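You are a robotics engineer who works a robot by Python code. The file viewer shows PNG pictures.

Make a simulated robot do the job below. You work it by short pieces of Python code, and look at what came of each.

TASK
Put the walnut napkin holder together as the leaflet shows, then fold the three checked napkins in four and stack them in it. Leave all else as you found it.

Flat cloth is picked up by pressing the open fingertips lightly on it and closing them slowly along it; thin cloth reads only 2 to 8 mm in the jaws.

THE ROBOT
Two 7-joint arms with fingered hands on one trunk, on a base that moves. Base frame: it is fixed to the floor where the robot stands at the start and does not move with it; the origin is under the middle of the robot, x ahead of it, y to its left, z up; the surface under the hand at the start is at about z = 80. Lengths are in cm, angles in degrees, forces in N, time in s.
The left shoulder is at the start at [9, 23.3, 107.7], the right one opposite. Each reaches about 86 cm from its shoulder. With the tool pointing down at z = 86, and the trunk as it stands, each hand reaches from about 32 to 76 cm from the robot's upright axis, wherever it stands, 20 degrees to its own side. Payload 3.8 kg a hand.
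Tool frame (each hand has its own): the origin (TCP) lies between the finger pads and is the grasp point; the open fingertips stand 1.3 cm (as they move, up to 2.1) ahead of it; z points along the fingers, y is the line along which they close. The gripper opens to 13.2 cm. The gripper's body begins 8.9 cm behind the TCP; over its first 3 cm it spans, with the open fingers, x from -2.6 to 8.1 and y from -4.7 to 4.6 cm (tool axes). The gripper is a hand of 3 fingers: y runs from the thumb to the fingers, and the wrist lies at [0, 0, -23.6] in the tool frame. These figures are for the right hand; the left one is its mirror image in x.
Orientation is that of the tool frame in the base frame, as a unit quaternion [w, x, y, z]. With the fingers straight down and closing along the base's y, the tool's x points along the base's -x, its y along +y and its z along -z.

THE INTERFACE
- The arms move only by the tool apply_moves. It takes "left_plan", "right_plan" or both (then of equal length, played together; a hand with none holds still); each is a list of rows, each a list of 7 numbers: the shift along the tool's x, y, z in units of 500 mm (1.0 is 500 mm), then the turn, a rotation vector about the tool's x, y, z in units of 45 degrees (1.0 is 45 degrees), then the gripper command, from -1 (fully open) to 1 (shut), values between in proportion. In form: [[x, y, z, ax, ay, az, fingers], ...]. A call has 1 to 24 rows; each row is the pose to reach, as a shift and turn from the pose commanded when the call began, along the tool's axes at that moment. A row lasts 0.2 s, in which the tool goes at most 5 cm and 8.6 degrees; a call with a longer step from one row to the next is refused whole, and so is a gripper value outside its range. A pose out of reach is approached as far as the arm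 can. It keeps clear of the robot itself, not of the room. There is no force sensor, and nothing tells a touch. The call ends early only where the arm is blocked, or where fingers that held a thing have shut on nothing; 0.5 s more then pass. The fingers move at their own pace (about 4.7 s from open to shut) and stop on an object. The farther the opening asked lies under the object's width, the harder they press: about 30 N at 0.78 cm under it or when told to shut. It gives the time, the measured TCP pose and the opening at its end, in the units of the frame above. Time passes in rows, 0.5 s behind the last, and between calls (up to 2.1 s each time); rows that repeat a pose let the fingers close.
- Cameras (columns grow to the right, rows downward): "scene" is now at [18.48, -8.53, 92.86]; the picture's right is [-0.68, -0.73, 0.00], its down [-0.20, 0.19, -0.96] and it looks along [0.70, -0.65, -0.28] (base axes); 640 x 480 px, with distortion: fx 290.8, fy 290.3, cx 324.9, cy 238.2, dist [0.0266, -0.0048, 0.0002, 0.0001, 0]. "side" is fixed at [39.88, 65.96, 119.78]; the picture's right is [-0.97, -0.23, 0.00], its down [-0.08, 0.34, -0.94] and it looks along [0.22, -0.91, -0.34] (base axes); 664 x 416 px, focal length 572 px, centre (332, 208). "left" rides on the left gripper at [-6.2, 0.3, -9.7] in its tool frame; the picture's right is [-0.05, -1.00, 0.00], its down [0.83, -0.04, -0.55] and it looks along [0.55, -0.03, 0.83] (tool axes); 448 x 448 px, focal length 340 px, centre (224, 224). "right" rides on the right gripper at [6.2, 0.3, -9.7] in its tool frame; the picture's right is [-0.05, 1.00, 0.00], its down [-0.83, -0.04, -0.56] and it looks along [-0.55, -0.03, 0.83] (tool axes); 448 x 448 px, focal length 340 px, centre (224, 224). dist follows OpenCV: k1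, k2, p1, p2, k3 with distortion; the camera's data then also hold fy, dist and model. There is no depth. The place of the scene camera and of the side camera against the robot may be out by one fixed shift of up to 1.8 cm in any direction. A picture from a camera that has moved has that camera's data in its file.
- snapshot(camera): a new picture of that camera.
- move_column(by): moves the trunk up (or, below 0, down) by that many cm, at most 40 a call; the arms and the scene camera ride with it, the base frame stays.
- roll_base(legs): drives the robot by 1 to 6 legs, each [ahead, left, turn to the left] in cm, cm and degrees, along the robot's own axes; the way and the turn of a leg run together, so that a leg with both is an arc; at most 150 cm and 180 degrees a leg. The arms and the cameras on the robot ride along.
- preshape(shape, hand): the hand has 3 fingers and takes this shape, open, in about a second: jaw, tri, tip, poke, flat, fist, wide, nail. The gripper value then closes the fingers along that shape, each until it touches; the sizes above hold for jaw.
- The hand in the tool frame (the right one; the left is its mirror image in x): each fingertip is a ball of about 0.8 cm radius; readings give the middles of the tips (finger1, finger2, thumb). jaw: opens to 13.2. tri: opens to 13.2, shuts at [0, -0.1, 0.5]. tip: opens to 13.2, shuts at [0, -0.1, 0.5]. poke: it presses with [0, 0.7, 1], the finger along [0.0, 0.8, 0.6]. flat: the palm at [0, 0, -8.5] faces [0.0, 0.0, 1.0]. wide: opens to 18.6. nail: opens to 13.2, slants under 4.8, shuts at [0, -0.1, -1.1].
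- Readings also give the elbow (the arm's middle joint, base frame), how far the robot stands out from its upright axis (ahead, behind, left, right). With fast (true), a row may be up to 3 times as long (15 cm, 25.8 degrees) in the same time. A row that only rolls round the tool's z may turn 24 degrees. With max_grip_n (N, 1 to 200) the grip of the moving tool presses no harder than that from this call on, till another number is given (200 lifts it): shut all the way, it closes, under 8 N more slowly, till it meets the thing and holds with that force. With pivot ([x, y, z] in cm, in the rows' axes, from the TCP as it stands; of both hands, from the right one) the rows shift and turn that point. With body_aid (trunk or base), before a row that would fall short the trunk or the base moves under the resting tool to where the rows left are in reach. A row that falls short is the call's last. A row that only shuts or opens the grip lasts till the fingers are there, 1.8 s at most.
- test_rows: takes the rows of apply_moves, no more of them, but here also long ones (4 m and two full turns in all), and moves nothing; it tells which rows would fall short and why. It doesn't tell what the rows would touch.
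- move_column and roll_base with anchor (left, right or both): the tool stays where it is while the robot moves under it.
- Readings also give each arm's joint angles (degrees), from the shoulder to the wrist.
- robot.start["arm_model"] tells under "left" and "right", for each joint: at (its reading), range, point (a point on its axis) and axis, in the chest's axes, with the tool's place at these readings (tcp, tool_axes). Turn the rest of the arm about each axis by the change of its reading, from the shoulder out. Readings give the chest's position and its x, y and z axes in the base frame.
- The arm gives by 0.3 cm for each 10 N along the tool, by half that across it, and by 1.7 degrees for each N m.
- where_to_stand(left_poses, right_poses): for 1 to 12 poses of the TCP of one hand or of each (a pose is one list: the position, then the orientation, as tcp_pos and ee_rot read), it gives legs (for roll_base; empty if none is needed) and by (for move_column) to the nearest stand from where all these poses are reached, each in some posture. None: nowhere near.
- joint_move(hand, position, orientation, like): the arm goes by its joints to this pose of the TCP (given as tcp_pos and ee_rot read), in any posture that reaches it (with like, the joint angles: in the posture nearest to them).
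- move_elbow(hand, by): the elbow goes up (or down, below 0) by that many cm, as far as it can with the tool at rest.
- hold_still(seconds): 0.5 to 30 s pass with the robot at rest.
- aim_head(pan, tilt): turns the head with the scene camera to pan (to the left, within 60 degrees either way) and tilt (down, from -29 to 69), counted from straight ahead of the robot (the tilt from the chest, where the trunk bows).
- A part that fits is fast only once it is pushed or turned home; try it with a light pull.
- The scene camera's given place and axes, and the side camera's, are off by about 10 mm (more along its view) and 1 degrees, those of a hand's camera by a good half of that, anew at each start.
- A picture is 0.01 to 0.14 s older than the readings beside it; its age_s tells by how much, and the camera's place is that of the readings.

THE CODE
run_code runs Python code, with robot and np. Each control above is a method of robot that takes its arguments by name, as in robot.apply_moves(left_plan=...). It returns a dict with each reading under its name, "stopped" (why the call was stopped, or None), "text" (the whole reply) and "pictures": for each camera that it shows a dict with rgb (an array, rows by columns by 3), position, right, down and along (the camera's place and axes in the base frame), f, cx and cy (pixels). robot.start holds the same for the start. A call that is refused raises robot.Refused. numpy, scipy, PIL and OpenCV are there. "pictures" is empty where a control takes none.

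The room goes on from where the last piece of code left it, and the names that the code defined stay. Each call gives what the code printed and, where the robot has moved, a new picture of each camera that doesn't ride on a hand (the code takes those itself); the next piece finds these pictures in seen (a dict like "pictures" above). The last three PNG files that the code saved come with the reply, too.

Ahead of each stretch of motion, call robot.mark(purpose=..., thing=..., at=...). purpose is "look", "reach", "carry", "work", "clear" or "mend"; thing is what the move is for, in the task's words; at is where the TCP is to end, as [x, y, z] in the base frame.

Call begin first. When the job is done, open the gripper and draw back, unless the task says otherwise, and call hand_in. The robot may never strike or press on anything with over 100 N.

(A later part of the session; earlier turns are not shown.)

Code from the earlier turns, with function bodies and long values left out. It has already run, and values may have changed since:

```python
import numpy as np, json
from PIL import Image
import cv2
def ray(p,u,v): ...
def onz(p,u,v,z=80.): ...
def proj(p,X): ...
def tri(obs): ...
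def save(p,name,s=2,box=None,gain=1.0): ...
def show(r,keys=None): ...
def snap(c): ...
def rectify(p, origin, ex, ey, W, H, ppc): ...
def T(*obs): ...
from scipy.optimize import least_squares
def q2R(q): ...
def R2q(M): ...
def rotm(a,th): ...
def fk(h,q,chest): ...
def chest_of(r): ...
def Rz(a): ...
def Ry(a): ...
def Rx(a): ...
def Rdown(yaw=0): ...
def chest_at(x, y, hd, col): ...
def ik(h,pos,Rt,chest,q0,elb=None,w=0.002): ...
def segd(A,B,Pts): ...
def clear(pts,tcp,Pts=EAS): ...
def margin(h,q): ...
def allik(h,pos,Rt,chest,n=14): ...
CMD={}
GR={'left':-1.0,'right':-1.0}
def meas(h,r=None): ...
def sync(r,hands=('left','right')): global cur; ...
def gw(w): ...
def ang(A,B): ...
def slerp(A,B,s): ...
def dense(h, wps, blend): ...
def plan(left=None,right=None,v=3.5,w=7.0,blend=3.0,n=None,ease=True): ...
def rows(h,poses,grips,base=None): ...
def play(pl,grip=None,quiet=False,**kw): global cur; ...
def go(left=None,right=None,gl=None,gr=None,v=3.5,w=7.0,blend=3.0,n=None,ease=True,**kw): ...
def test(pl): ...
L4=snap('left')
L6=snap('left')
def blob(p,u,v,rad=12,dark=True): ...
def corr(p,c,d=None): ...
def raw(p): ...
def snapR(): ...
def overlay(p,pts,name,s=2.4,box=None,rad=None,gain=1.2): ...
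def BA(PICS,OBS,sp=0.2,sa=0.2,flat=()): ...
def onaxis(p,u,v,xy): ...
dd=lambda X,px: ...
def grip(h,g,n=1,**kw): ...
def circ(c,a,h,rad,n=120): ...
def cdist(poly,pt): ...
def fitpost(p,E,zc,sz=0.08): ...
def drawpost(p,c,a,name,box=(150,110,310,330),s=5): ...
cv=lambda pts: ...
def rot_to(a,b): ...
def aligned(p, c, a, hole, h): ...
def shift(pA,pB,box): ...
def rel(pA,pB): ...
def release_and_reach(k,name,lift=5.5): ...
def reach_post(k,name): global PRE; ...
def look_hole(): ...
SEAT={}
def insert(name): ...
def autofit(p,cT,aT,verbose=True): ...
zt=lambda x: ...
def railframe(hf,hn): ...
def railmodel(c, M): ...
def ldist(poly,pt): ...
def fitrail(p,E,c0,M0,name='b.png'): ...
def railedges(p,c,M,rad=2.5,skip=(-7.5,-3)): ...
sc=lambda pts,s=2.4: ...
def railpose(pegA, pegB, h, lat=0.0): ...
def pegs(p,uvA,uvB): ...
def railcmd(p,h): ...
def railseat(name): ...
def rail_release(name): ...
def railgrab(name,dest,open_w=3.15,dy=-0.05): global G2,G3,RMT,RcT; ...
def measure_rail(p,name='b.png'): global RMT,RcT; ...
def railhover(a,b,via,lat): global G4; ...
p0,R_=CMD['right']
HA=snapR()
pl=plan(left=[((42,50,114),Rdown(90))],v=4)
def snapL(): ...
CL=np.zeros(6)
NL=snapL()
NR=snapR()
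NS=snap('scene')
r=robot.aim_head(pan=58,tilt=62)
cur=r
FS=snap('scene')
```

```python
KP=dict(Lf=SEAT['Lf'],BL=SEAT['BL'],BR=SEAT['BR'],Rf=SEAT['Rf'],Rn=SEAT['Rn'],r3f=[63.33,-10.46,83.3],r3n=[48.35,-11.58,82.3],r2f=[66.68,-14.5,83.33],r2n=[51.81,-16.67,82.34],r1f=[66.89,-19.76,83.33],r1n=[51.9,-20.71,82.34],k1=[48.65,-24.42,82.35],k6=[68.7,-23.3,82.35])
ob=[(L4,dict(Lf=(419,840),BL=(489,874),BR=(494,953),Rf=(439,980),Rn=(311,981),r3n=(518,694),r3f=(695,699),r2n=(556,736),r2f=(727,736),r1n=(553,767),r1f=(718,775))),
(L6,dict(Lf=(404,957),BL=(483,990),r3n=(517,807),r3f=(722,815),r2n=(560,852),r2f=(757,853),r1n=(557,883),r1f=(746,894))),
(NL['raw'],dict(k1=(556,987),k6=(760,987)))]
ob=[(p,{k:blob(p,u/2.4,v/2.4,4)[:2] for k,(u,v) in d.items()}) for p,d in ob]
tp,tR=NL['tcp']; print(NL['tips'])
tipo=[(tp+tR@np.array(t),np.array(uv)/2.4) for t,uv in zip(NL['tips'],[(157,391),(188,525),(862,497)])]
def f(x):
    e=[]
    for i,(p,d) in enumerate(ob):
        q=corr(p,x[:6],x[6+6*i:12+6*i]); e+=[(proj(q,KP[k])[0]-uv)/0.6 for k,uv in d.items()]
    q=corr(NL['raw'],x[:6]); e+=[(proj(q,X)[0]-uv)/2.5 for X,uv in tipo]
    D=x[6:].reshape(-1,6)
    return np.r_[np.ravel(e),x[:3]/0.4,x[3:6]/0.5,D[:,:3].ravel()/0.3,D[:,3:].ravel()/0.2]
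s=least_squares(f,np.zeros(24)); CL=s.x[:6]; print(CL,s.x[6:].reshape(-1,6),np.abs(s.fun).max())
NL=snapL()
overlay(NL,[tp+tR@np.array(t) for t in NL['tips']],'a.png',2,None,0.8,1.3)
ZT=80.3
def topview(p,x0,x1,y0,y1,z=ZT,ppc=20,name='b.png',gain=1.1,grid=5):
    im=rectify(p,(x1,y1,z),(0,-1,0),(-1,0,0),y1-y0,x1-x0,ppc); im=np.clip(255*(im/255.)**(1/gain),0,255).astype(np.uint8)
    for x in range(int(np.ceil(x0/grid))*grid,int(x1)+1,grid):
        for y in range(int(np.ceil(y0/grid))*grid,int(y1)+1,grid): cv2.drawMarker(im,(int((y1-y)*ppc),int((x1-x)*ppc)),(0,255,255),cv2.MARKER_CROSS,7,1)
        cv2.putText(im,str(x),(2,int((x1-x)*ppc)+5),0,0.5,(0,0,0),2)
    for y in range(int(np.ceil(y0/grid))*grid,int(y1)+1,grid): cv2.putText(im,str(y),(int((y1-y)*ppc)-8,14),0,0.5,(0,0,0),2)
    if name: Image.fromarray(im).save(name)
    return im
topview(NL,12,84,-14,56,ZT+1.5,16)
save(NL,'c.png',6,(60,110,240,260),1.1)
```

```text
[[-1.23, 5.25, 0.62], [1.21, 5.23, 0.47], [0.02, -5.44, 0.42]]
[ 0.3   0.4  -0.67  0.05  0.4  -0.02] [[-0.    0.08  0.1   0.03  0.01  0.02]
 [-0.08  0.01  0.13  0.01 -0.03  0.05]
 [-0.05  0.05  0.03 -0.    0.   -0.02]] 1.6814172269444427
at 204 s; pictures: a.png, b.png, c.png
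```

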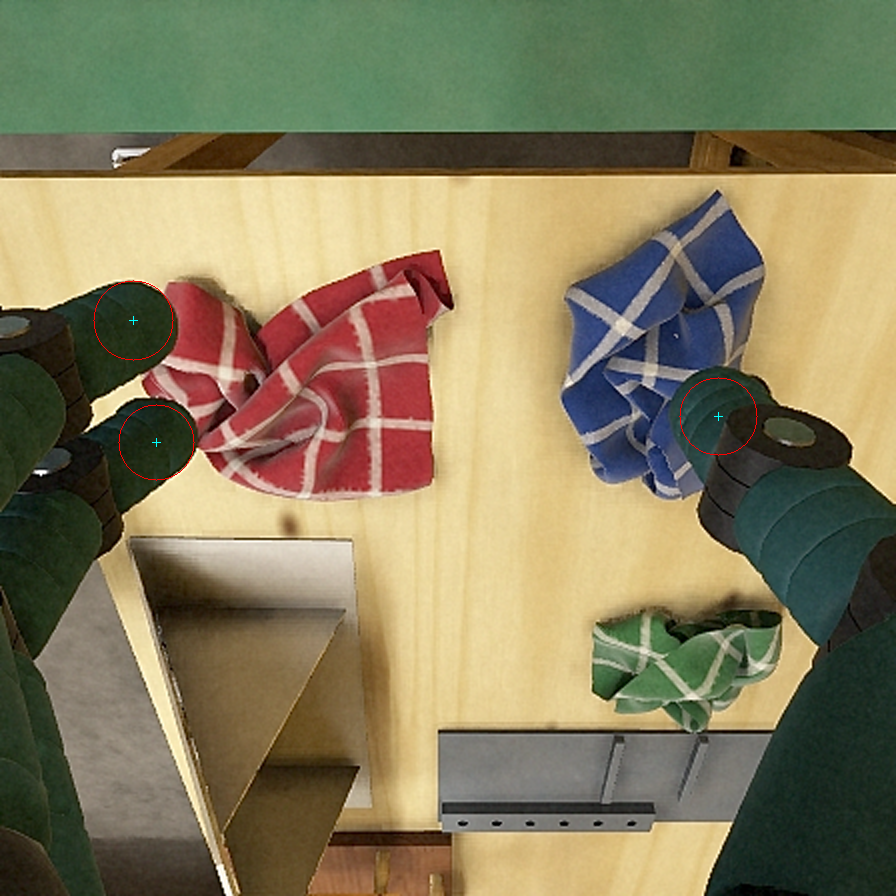

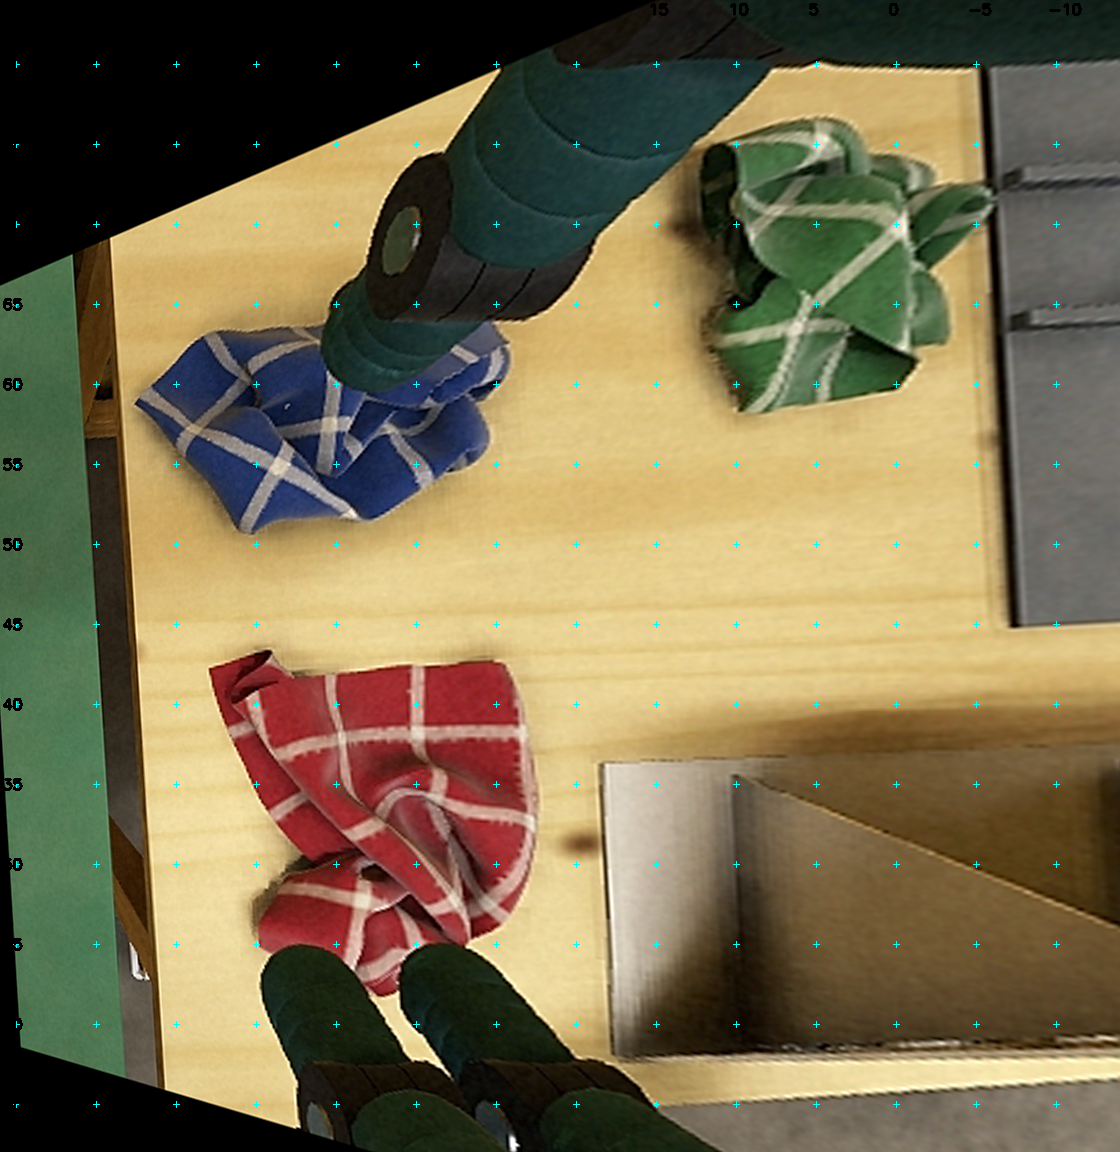

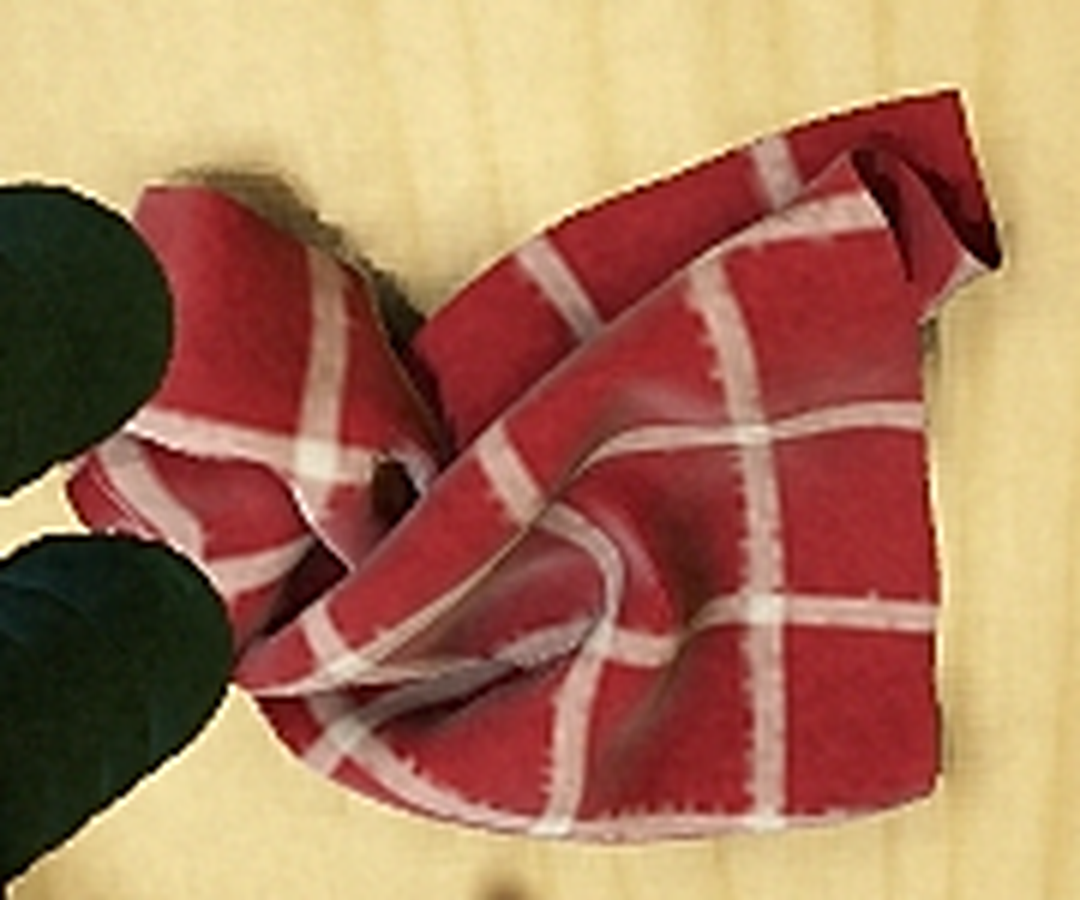

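```python
robot.mark(purpose='reach',thing='the red checked napkin',at=[42,43,82])
r=go(left=[((42,46,93),Rdown(112))],gl=gw(4),v=2.6,n=10)
r=robot.aim_head(pan=15,tilt=35); cur=r
NL2=snapL(); NS2=snap('scene')
save(NL2,'a.png',2.6,None,1.1); save(NS2,'b.png',2.2,None,1.3)
```

```text
t=206.4 left at [42.04 46.01 93.03] err [0.04 0.01 0.03] ang 0.26 w 4.08 q [89.3, 71.5, -86.8, 103.0, -83.9, 75.1, 70.7] elb [21.01, 65.7, 124.12]
at 208 s; pictures: scene, side, a.png, b.png
```

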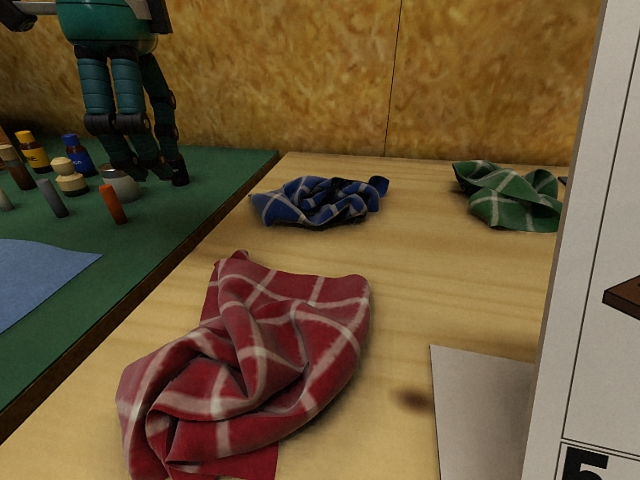

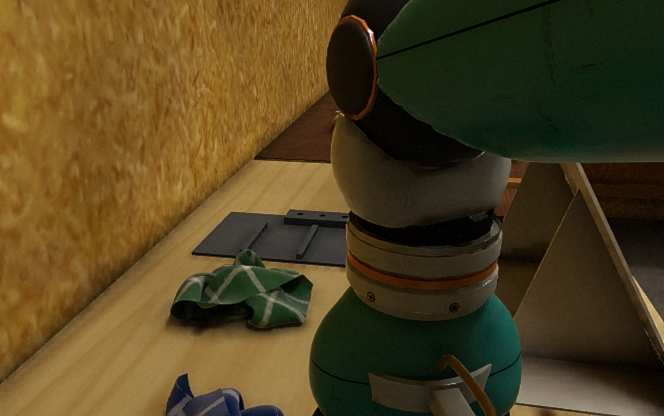

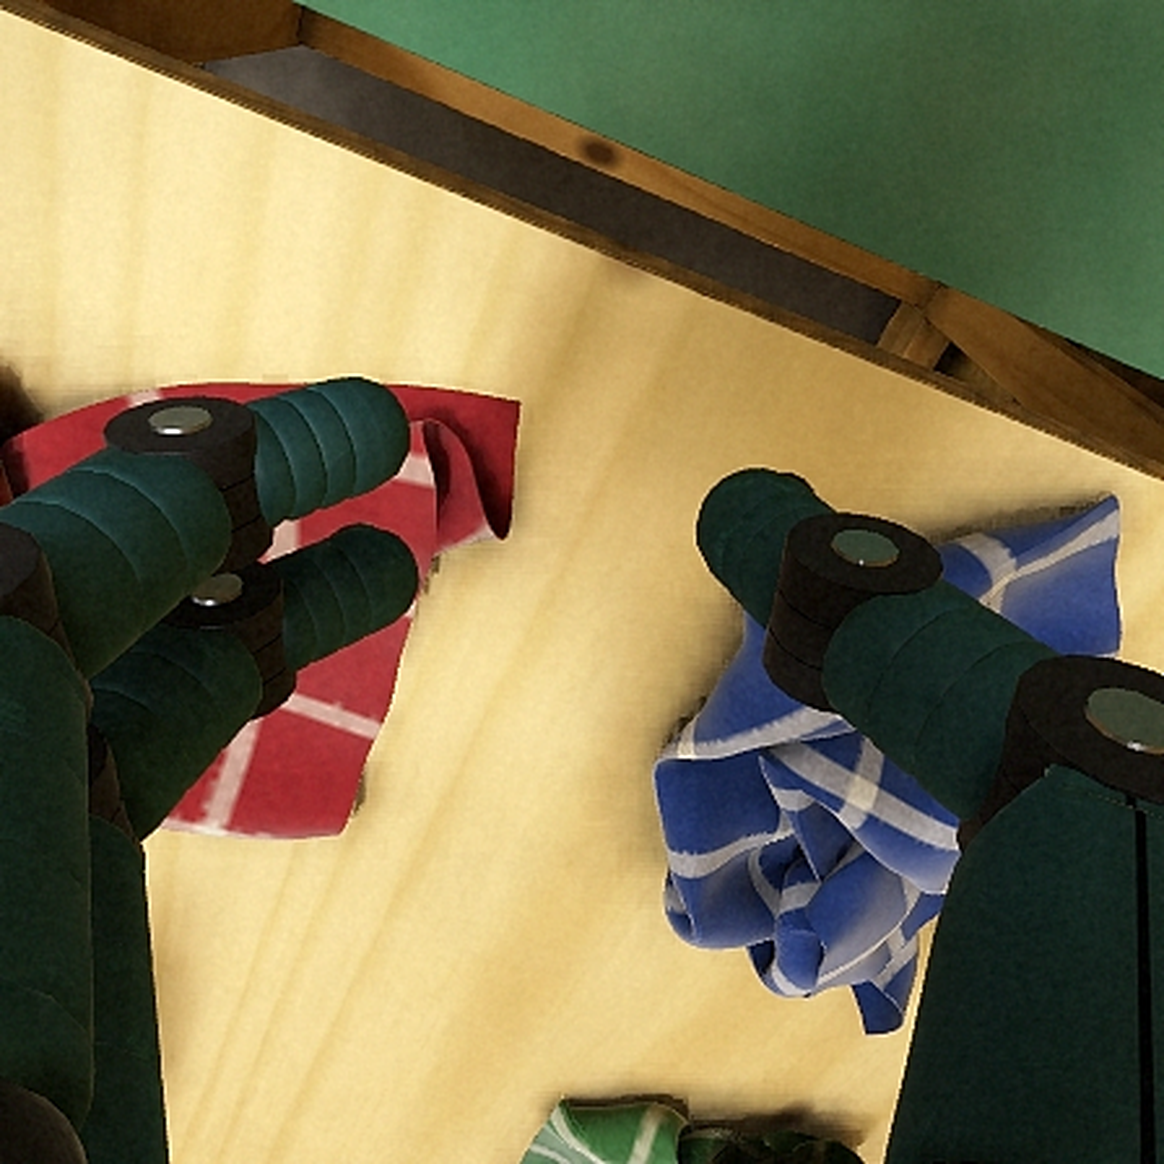

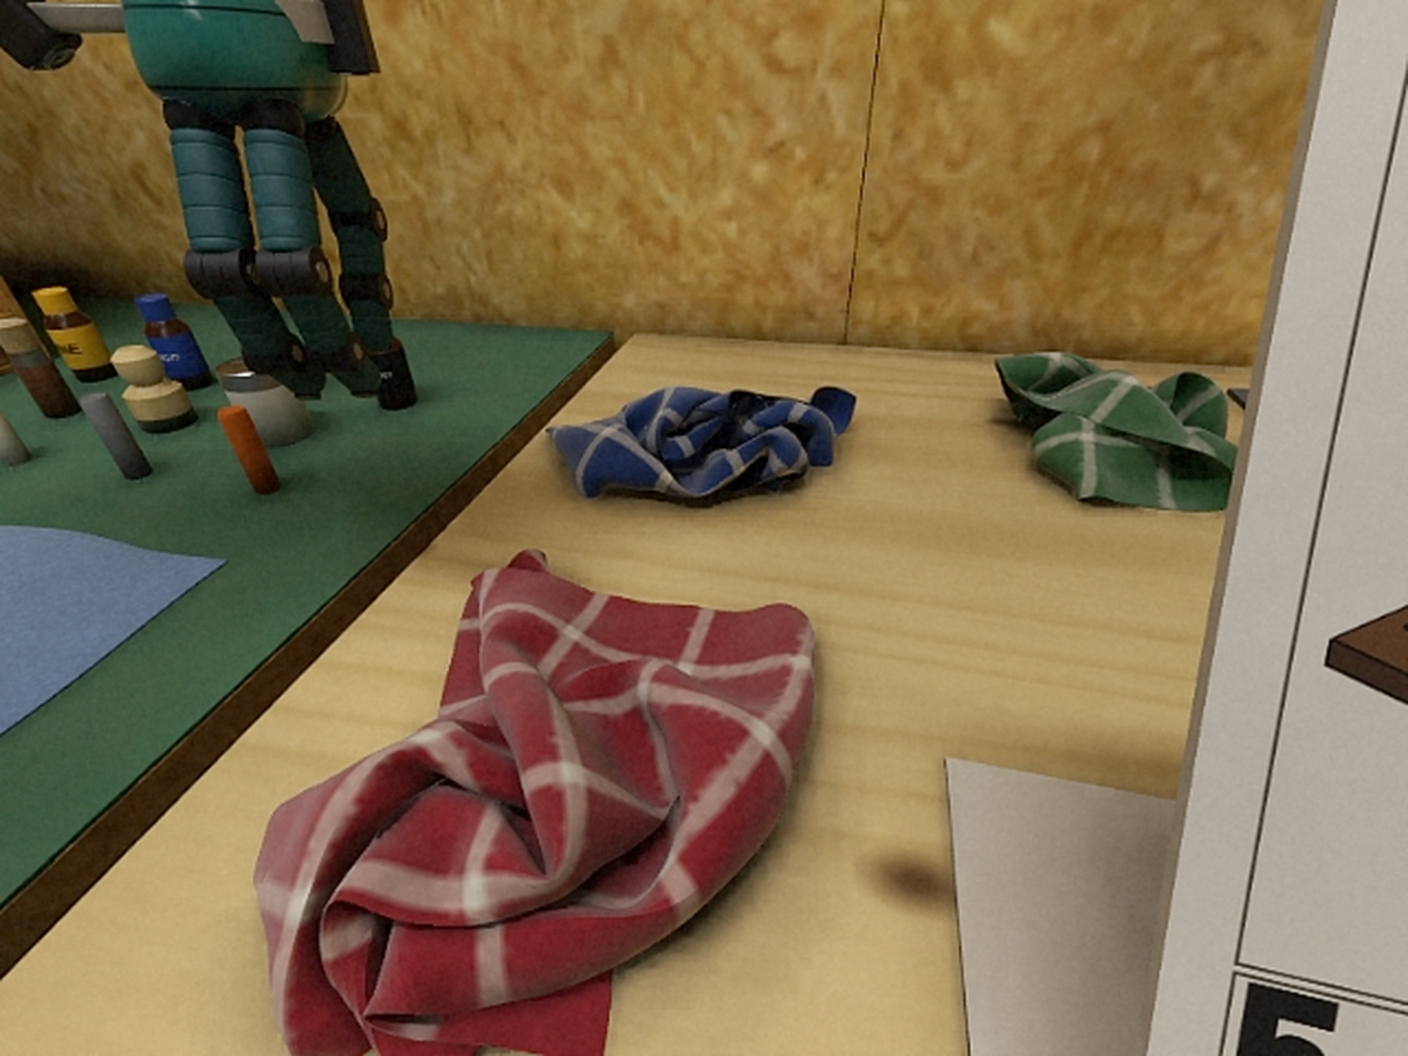

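```python
pts={}
for n,a,b in [('corner',(527,299),(520,402)),('apex',(490,321),(425,420)),('pleat2',(544,368),(503,540)),('bluetip',(862,227),(1114,495)),('foldR',(519,580),(343,834)),('knot2',(550,215),(625,268)),('bluenear',(677,354),(742,615)),('greenc',(716,745),(563,1100))]:
    pts[n],e=T((NL,*a,2.4),(NL2,*b,2.6)); print(n,pts[n],e)
print('foot',onz(NL,424/2.4,646/2.4,80.5),onz(NR,672/2.4,648/2.4,80.5),T((NL,424,646,2.4),(NR,672,648,2.4)),'knot',onz(NL,348/2.4,628/2.4,80.2))
pts['foot']=T((NL,424,646,2.4),(NR,672,648,2.4))[0]; pts['knot']=onz(NL,348/2.4,628/2.4,80.2)
pts['far']=onz(NR,141/2.4,927/2.4,80.2); print(pts['far'])
ob=[(NS2,dict(foot=(946,759),knot=(910,880),bluetip=(547,431),apex=(472,579),far=(634,335))),(NS,dict(foot=(680,614),knot=(657,727),bluetip=(187,393),apex=(105,590),far=(290,263))),(FS,dict(foot=(1189,479),knot=(1108,563),bluetip=(806,51),apex=(713,202)))]
def f(x):
    e=[(proj(corr(p,x),pts[k])[0]-np.array(uv)/2.2)/(3 if k in('far','knot') else 1.5) for p,d in ob for k,uv in d.items()]
    return np.r_[np.ravel(e),x[:3]/1.0,x[3:]/1.0]
s=least_squares(f,np.zeros(6),loss='soft_l1'); CS=s.x; print(CS,s.fun)
def snapS(): return corr(snap('scene'),CS)
print('near corner',onz(corr(FS,CS),793/2.2,598/2.2,80.3),onz(corr(FS,CS),807/2.2,548/2.2,80.3),onz(corr(FS,CS),700/2.2,560/2.2,80.3))
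print('light blue cloth',onz(corr(FS,CS),486/2.2,142/2.2,80.3),onz(corr(FS,CS),65/2.2,403/2.2,80.3),'table corner',onz(corr(FS,CS),160/2.2,580/2.2,80.2))
```

```text
corner [42.31 42.03 78.84] [0.02, 0.02]
apex [40.13 41.09 80.35] [0.22, 0.22]
pleat2 [43.36 38.89 81.22] [0.13, 0.13]
bluetip [59.72 47.22 79.74] [0.03, 0.03]
foldR [42.78 23.64 80.55] [0.01, 0.01]
knot2 [43.28 46.85 79.62] [0.07, 0.07]
bluenear [50.32 40.56 82.8 ] [0.27, 0.27]
greenc [59.05  8.16 80.15] [0.01, 0.01]
foot [36.34 17.39 80.5 ] [36.1  17.08 80.5 ] (array([36.2 , 17.22, 80.33]), [0.12, 0.12]) knot [30.99 18.49 80.2 ]
[84.1  50.11 80.2 ]
[-0.1   0.85  0.21  0.07 -0.2  -0.3 ] [-3.5   0.01 -1.95 -0.24 -0.33  0.15  0.68  4.36 -1.24 -0.88 -5.23 -0.37 -2.84 -0.41 -0.98 -0.4   1.85  2.48 -2.45 -1.12  1.49 -1.9   0.85 -0.85  1.65  0.4
  2.71  2.66 -0.1   0.85  0.21  0.07 -0.2  -0.3 ]
near corner [23.33 26.61 80.3 ] [25.25 27.21 80.3 ] [22.74 29.96 80.3 ]
light blue cloth [37.97 55.88 80.3 ] [14.19 54.65 80.3 ] table corner [11.9  44.25 80.2 ]
at 208 s; pictures: none, as the robot has not moved
```

```python
tp,tR=NL2['tcp']; print(NL2['tips'])
overlay(NL2,[tp+tR@np.array(t) for t in NL2['tips']],'a.png',4,(80,120,350,280),0.8,1.8)
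for z in (79.8,80.3,81,82): print(z,onz(NL,527/2.4,299/2.4,z),onz(NL2,520/2.6,402/2.6,z),'apex',onz(NL,490/2.4,321/2.4,z),onz(NL2,425/2.6,420/2.6,z))
print(T((corr(NS2,CS),472,579,2.2),(NL2,425,420,2.6)),T((corr(NS2,CS),532,551,2.2),(NL2,503,540,2.6)))
```

```text
[[-1.17, 2.85, 0.39], [1.16, 2.81, 0.48], [0.05, -2.84, 0.43]]
79.8 [42.32 42.35 79.8 ] [42.2 42.4 79.8] apex [40.32 40.99 79.8 ] [39.94 40.74 79.8 ]
80.3 [42.31 42.5  80.3 ] [42.15 42.6  80.3 ] apex [40.33 41.16 80.3 ] [39.93 40.97 80.3 ]
81 [42.31 42.72 81.  ] [42.07 42.87 81.  ] apex [40.36 41.4  81.  ] [39.93 41.3  81.  ]
82 [42.3  43.03 82.  ] [41.96 43.27 82.  ] apex [40.39 41.74 82.  ] [39.91 41.77 82.  ]
(array([40.1 , 41.23, 81.18]), [0.23, 0.23]) (array([43.15, 39.03, 81.5 ]), [0.08, 0.08])
at 208 s; pictures: a.png
```

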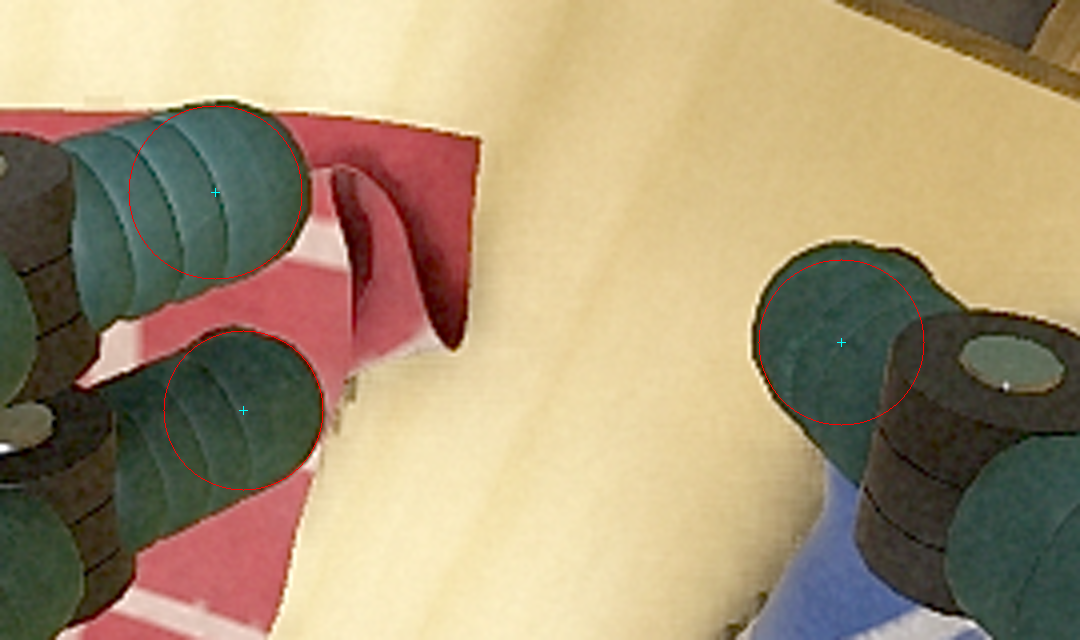

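```python
def yawdir(y): return np.array([-np.sin(np.radians(y)),np.cos(np.radians(y)),0])
K=np.array([42.15,42.6,0]); yw=146; d=yawdir(yw); W=2.8; half=(W+1.6)/2
st=K+d*(-1.6-half)
robot.mark(purpose='reach',thing='the red checked napkin',at=[st[0],st[1],81.6])
r=go(left=[(st+[0,0,84],Rdown(yw)),(st+[0,0,82.2],Rdown(yw))],gl=gw(W),v=2.2,w=7,blend=1)
r=go(left=[(st+[0,0,81.25],Rdown(yw))],v=0.3,ease=False); print(r['left_fingertips'])
save(snapL(),'a.png',2.4,None,1.2)
```

```text
t=209.6 left at [44.29 45.79 82.19] err [ 0.02  0.04 -0.01] ang 0.06 w 2.88 q [79.8, 62.0, -90.0, 92.1, -90.9, 65.6, 102.8] elb [23.49, 63.49, 118.19]
t=210.6 left at [44.28 45.76 81.29] err [0.01 0.01 0.04] ang 0.12 w 2.88 q [79.0, 61.4, -90.2, 91.3, -91.5, 64.8, 102.7] elb [23.7, 63.29, 117.61]
[[-1.24, 2.16, 0.5], [1.2, 2.25, 0.56], [0.0, -2.14, 0.45]]
at 211 s; pictures: scene, side, a.png
```

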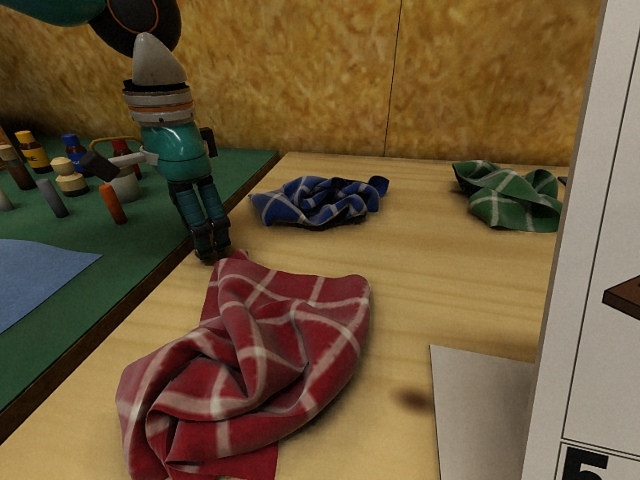

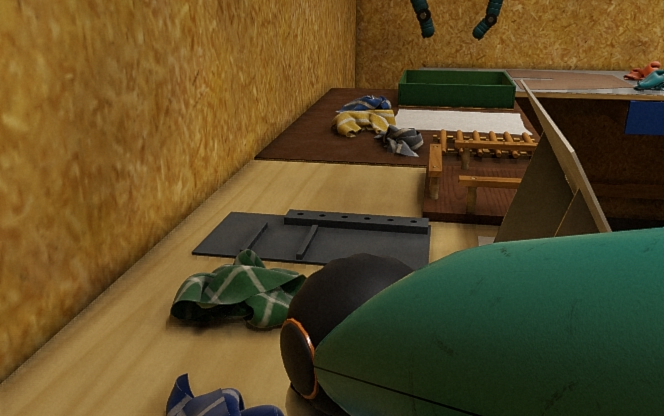

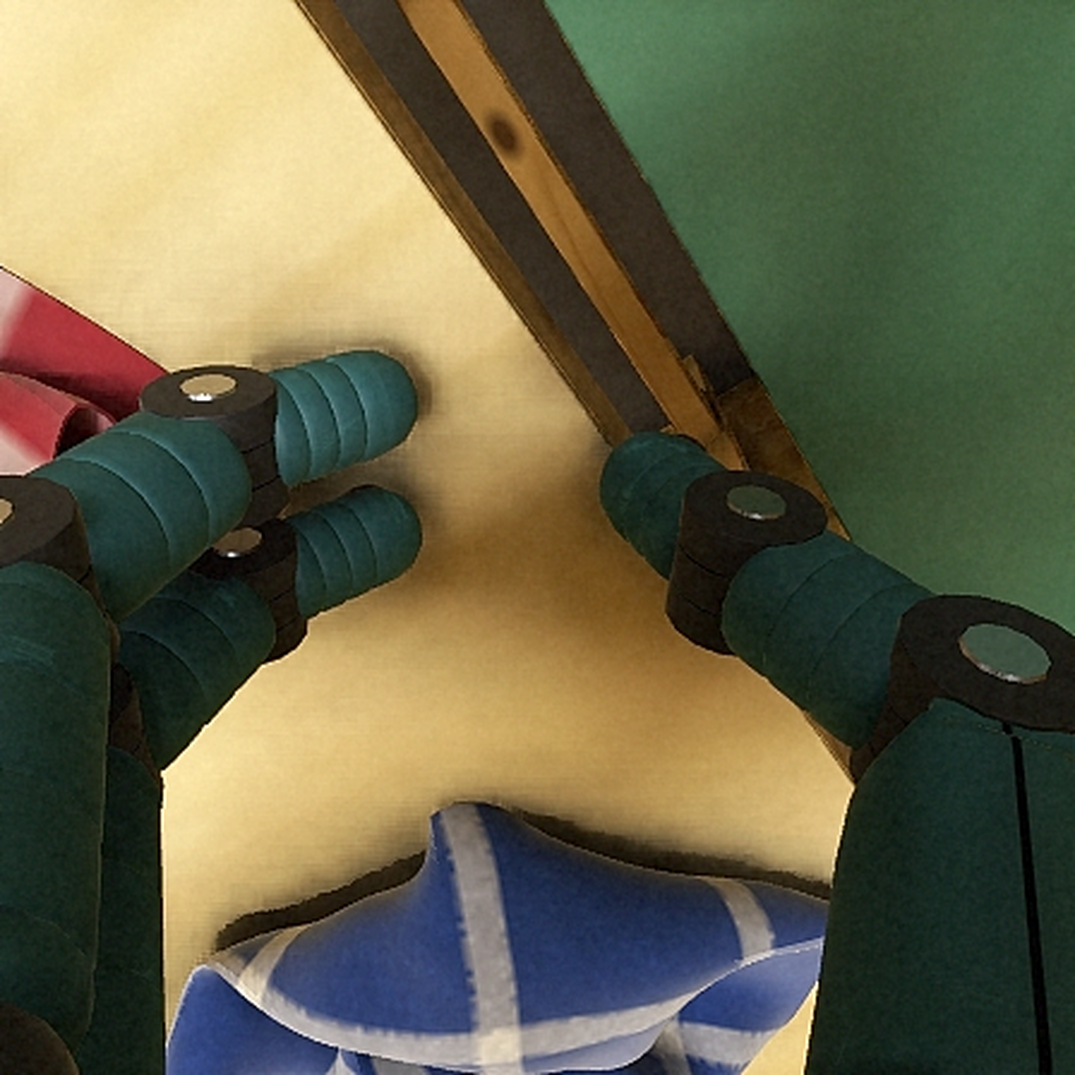

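```python
r=go(left=[(st+[0,0,81.0],Rdown(yw))],v=0.3,ease=False)
zc=meas('left')[0][2]; print(zc)
if zc-81.0>0.12:
    en=K+d*(4.3-half)
    robot.mark(purpose='work',thing='the red checked napkin',at=[en[0],en[1],zc])
    r=go(left=[(st+[0,0,zc+0.33],Rdown(yw)),(en+[0,0,zc+0.3],Rdown(yw))],v=0.8,blend=0.1,ease=False)
save(snapL(),'a.png',2.4,None,1.2); save(snapS(),'b.png',5,(130,170,390,380),1.3)
```

```text
t=211.2 left at [44.25 45.69 81.24] err [-0.02 -0.06  0.24] ang 0.23 w 2.88 q [78.8, 61.2, -90.1, 91.1, -91.3, 64.7, 102.5] elb [23.7, 63.29, 117.61]
81.24
t=213.3 left at [40.98 40.91 81.59] err [0.   0.05 0.05] ang 0.12 w 2.83 q [81.1, 59.6, -91.9, 100.5, -95.2, 65.1, 114.8] elb [24.5, 62.31, 117.98]
at 213 s; pictures: scene, side, a.png, b.png
```

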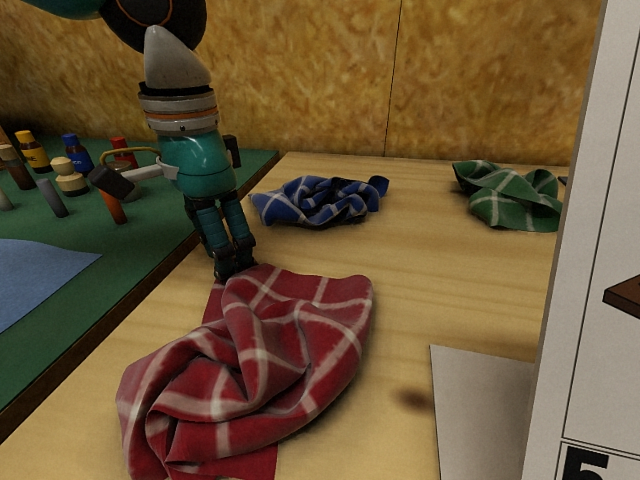

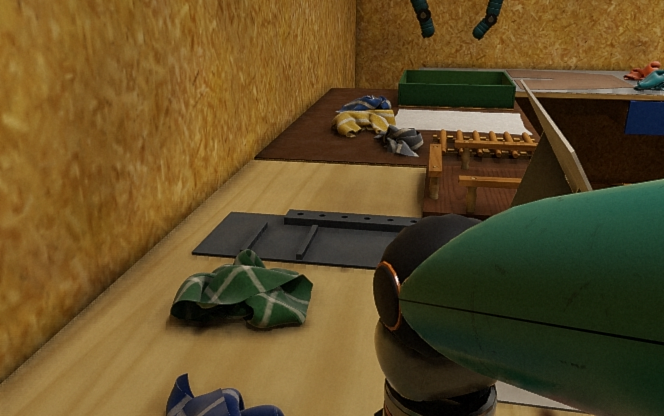

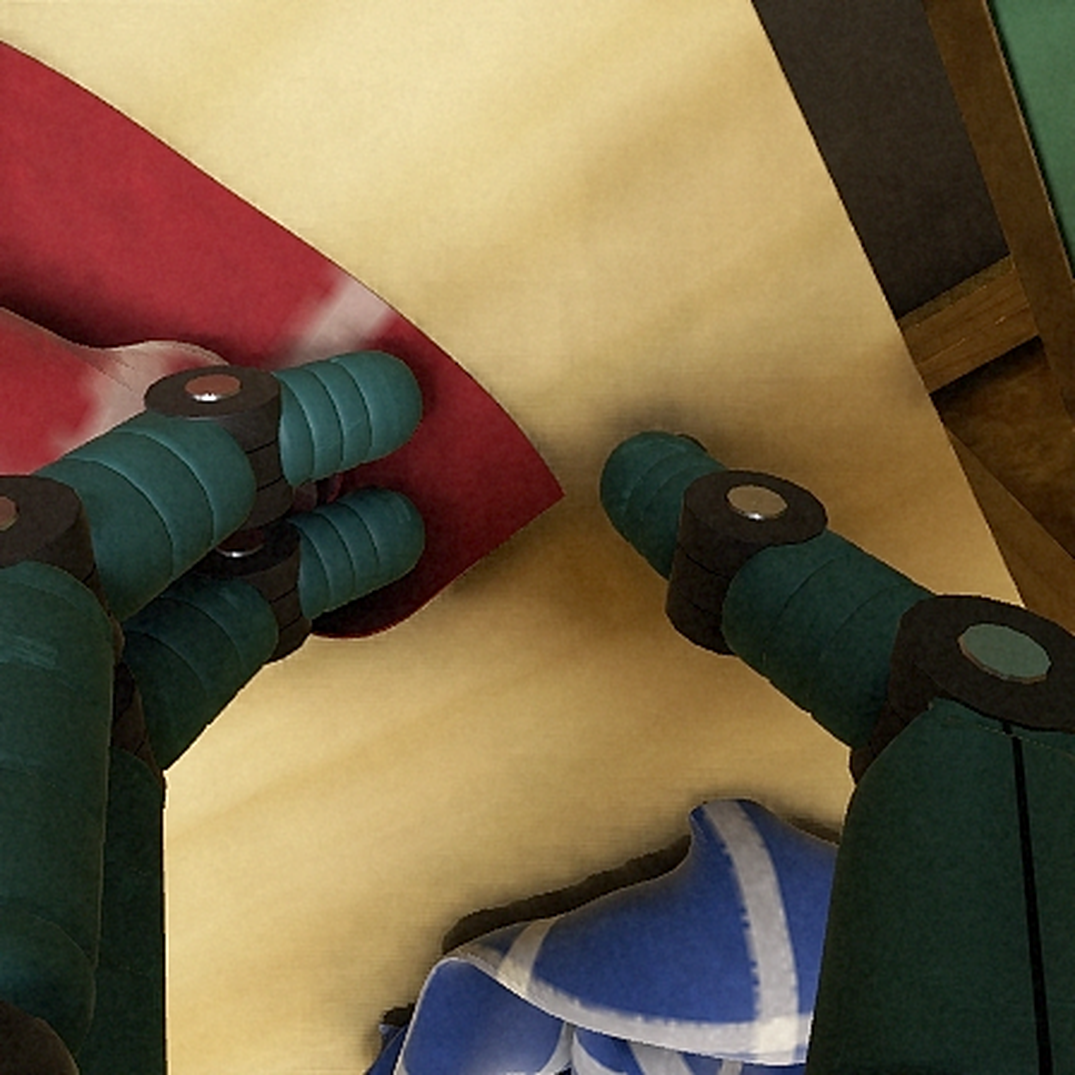

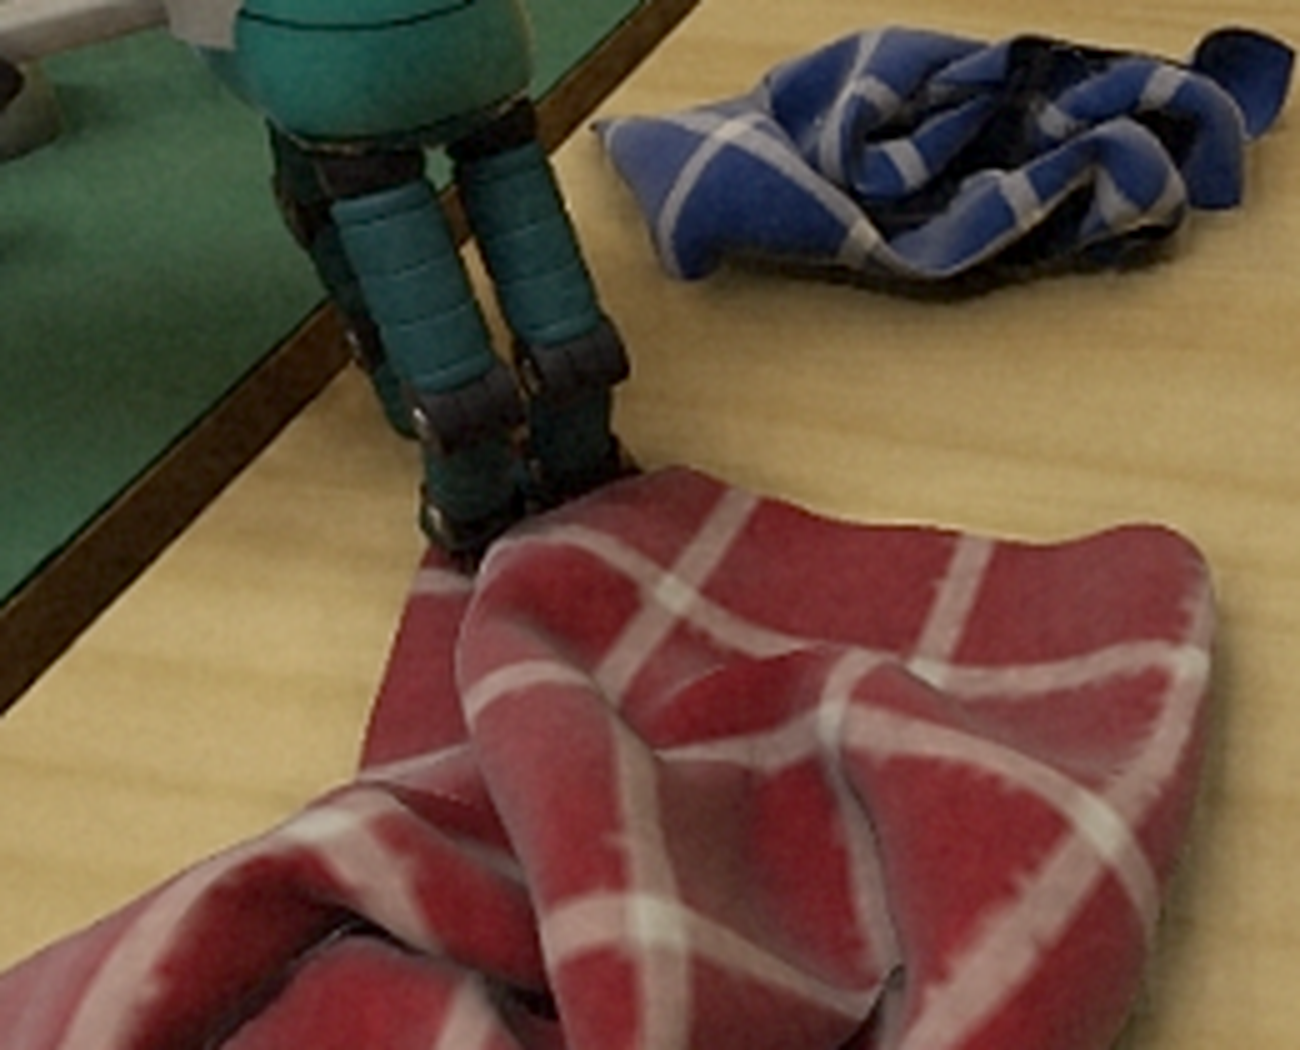

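```python
ZC={'left':81.28,'right':81.4}
def pinch(hands,W,press=0.13,z=None):
    pl={};G={}
    ws=list(np.arange(W-0.4,0.5,-0.42))
    for h in hands:
        p,Rr=CMD[h]; zz=(z or {}).get(h,ZC[h])-press; q=np.array([p[0],p[1],zz])
        n0=max(int(np.ceil(abs(p[2]-zz)/0.5)),1)
        pl[h]=[(p+(q-p)*(i+1)/n0,Rr) for i in range(n0)]; G[h]=[GR[h]]*n0
    n0=max(len(v) for v in pl.values())
    for h in hands:
        pl[h]+= [pl[h][-1]]*(n0-len(pl[h])+len(ws)+2); G[h]+=[GR[h]]*(n0-len(G[h]))+[gw(w) for w in ws]+[1.0,1.0]
    return play(pl,G)
robot.mark(purpose='reach',thing='the red checked napkin',at=[40.7,40.4,81.2])
p,Rr=CMD['left']; CMDp=p
r=go(left=[(p+d*0.6,Rr)],v=0.6,ease=False,quiet=True)
r=pinch(['left'],2.8); print(r['left_fingertips'])
a1=snapL()
robot.mark(purpose='carry',thing='the red checked napkin',at=[43,38,130])
p,Rr=CMD['left']
r=go(left=[(p+[0,0,5],Rr)],v=1.2)
a2=snapL(); save(np.hstack([a1['rgb'],a2['rgb']]),'a.png',2,None,1.3)
```

```text
t=216.7 left at [40.67 40.35 81.16] err [ 0.03 -0.01  0.01] ang 0.03 w 0.25 q [80.8, 58.9, -92.0, 100.8, -95.9, 64.8, 115.9] elb [24.71, 62.11, 117.68]
[[-1.2, 0.3, 0.14], [1.2, 0.03, 0.15], [-0.02, 0.21, -0.28]]
t=218.4 left at [40.64 40.39 86.18] err [-0.    0.03  0.03] ang 0.03 w 0.0 q [84.8, 62.4, -89.4, 104.5, -91.9, 69.5, 115.8] elb [24.11, 62.89, 120.4]
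at 218 s; pictures: scene, side, a.png
```

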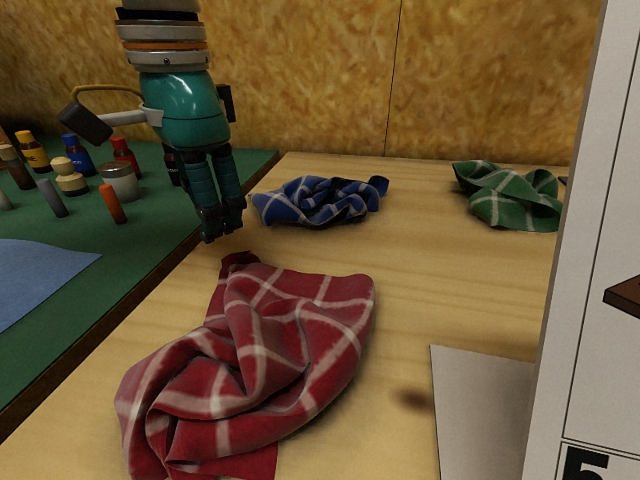

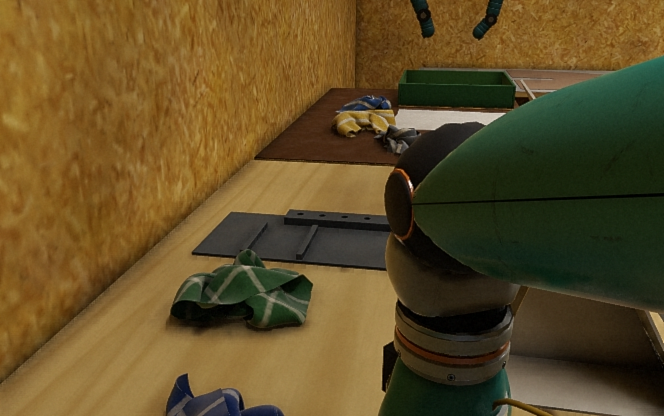

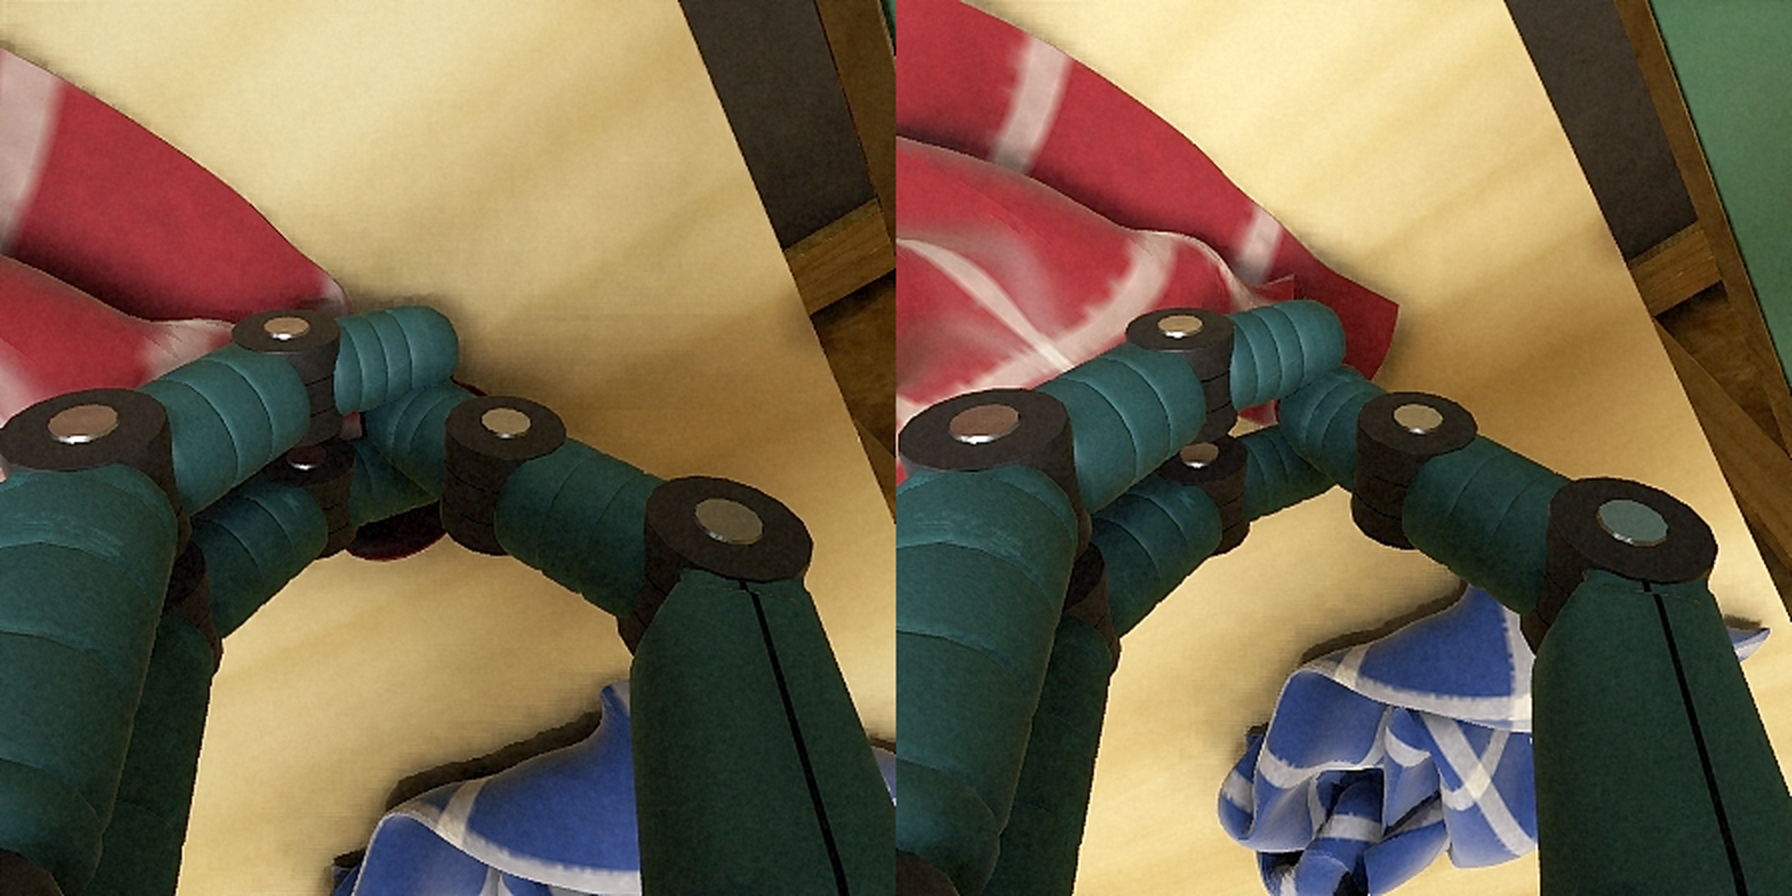

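```python
robot.mark(purpose='mend',thing='the red checked napkin',at=[41,41,89])
p,Rr=CMD['left']
r=go(left=[(p+[0,0.5,3],Rr)],gl=gw(6),v=1,n=11)
a2=snapL(); save(a2,'a.png',2.4,None,1.3); topview(a2,28,52,28,50,80.2,44,'b.png',1.3,2)
```

```text
t=220.9 left at [40.66 40.88 89.11] err [ 0.02  0.02 -0.04] ang 0.03 w 5.92 q [88.2, 64.9, -89.2, 106.1, -88.7, 71.3, 114.8] elb [23.48, 63.51, 122.2]
at 221 s; pictures: scene, side, a.png, b.png
```

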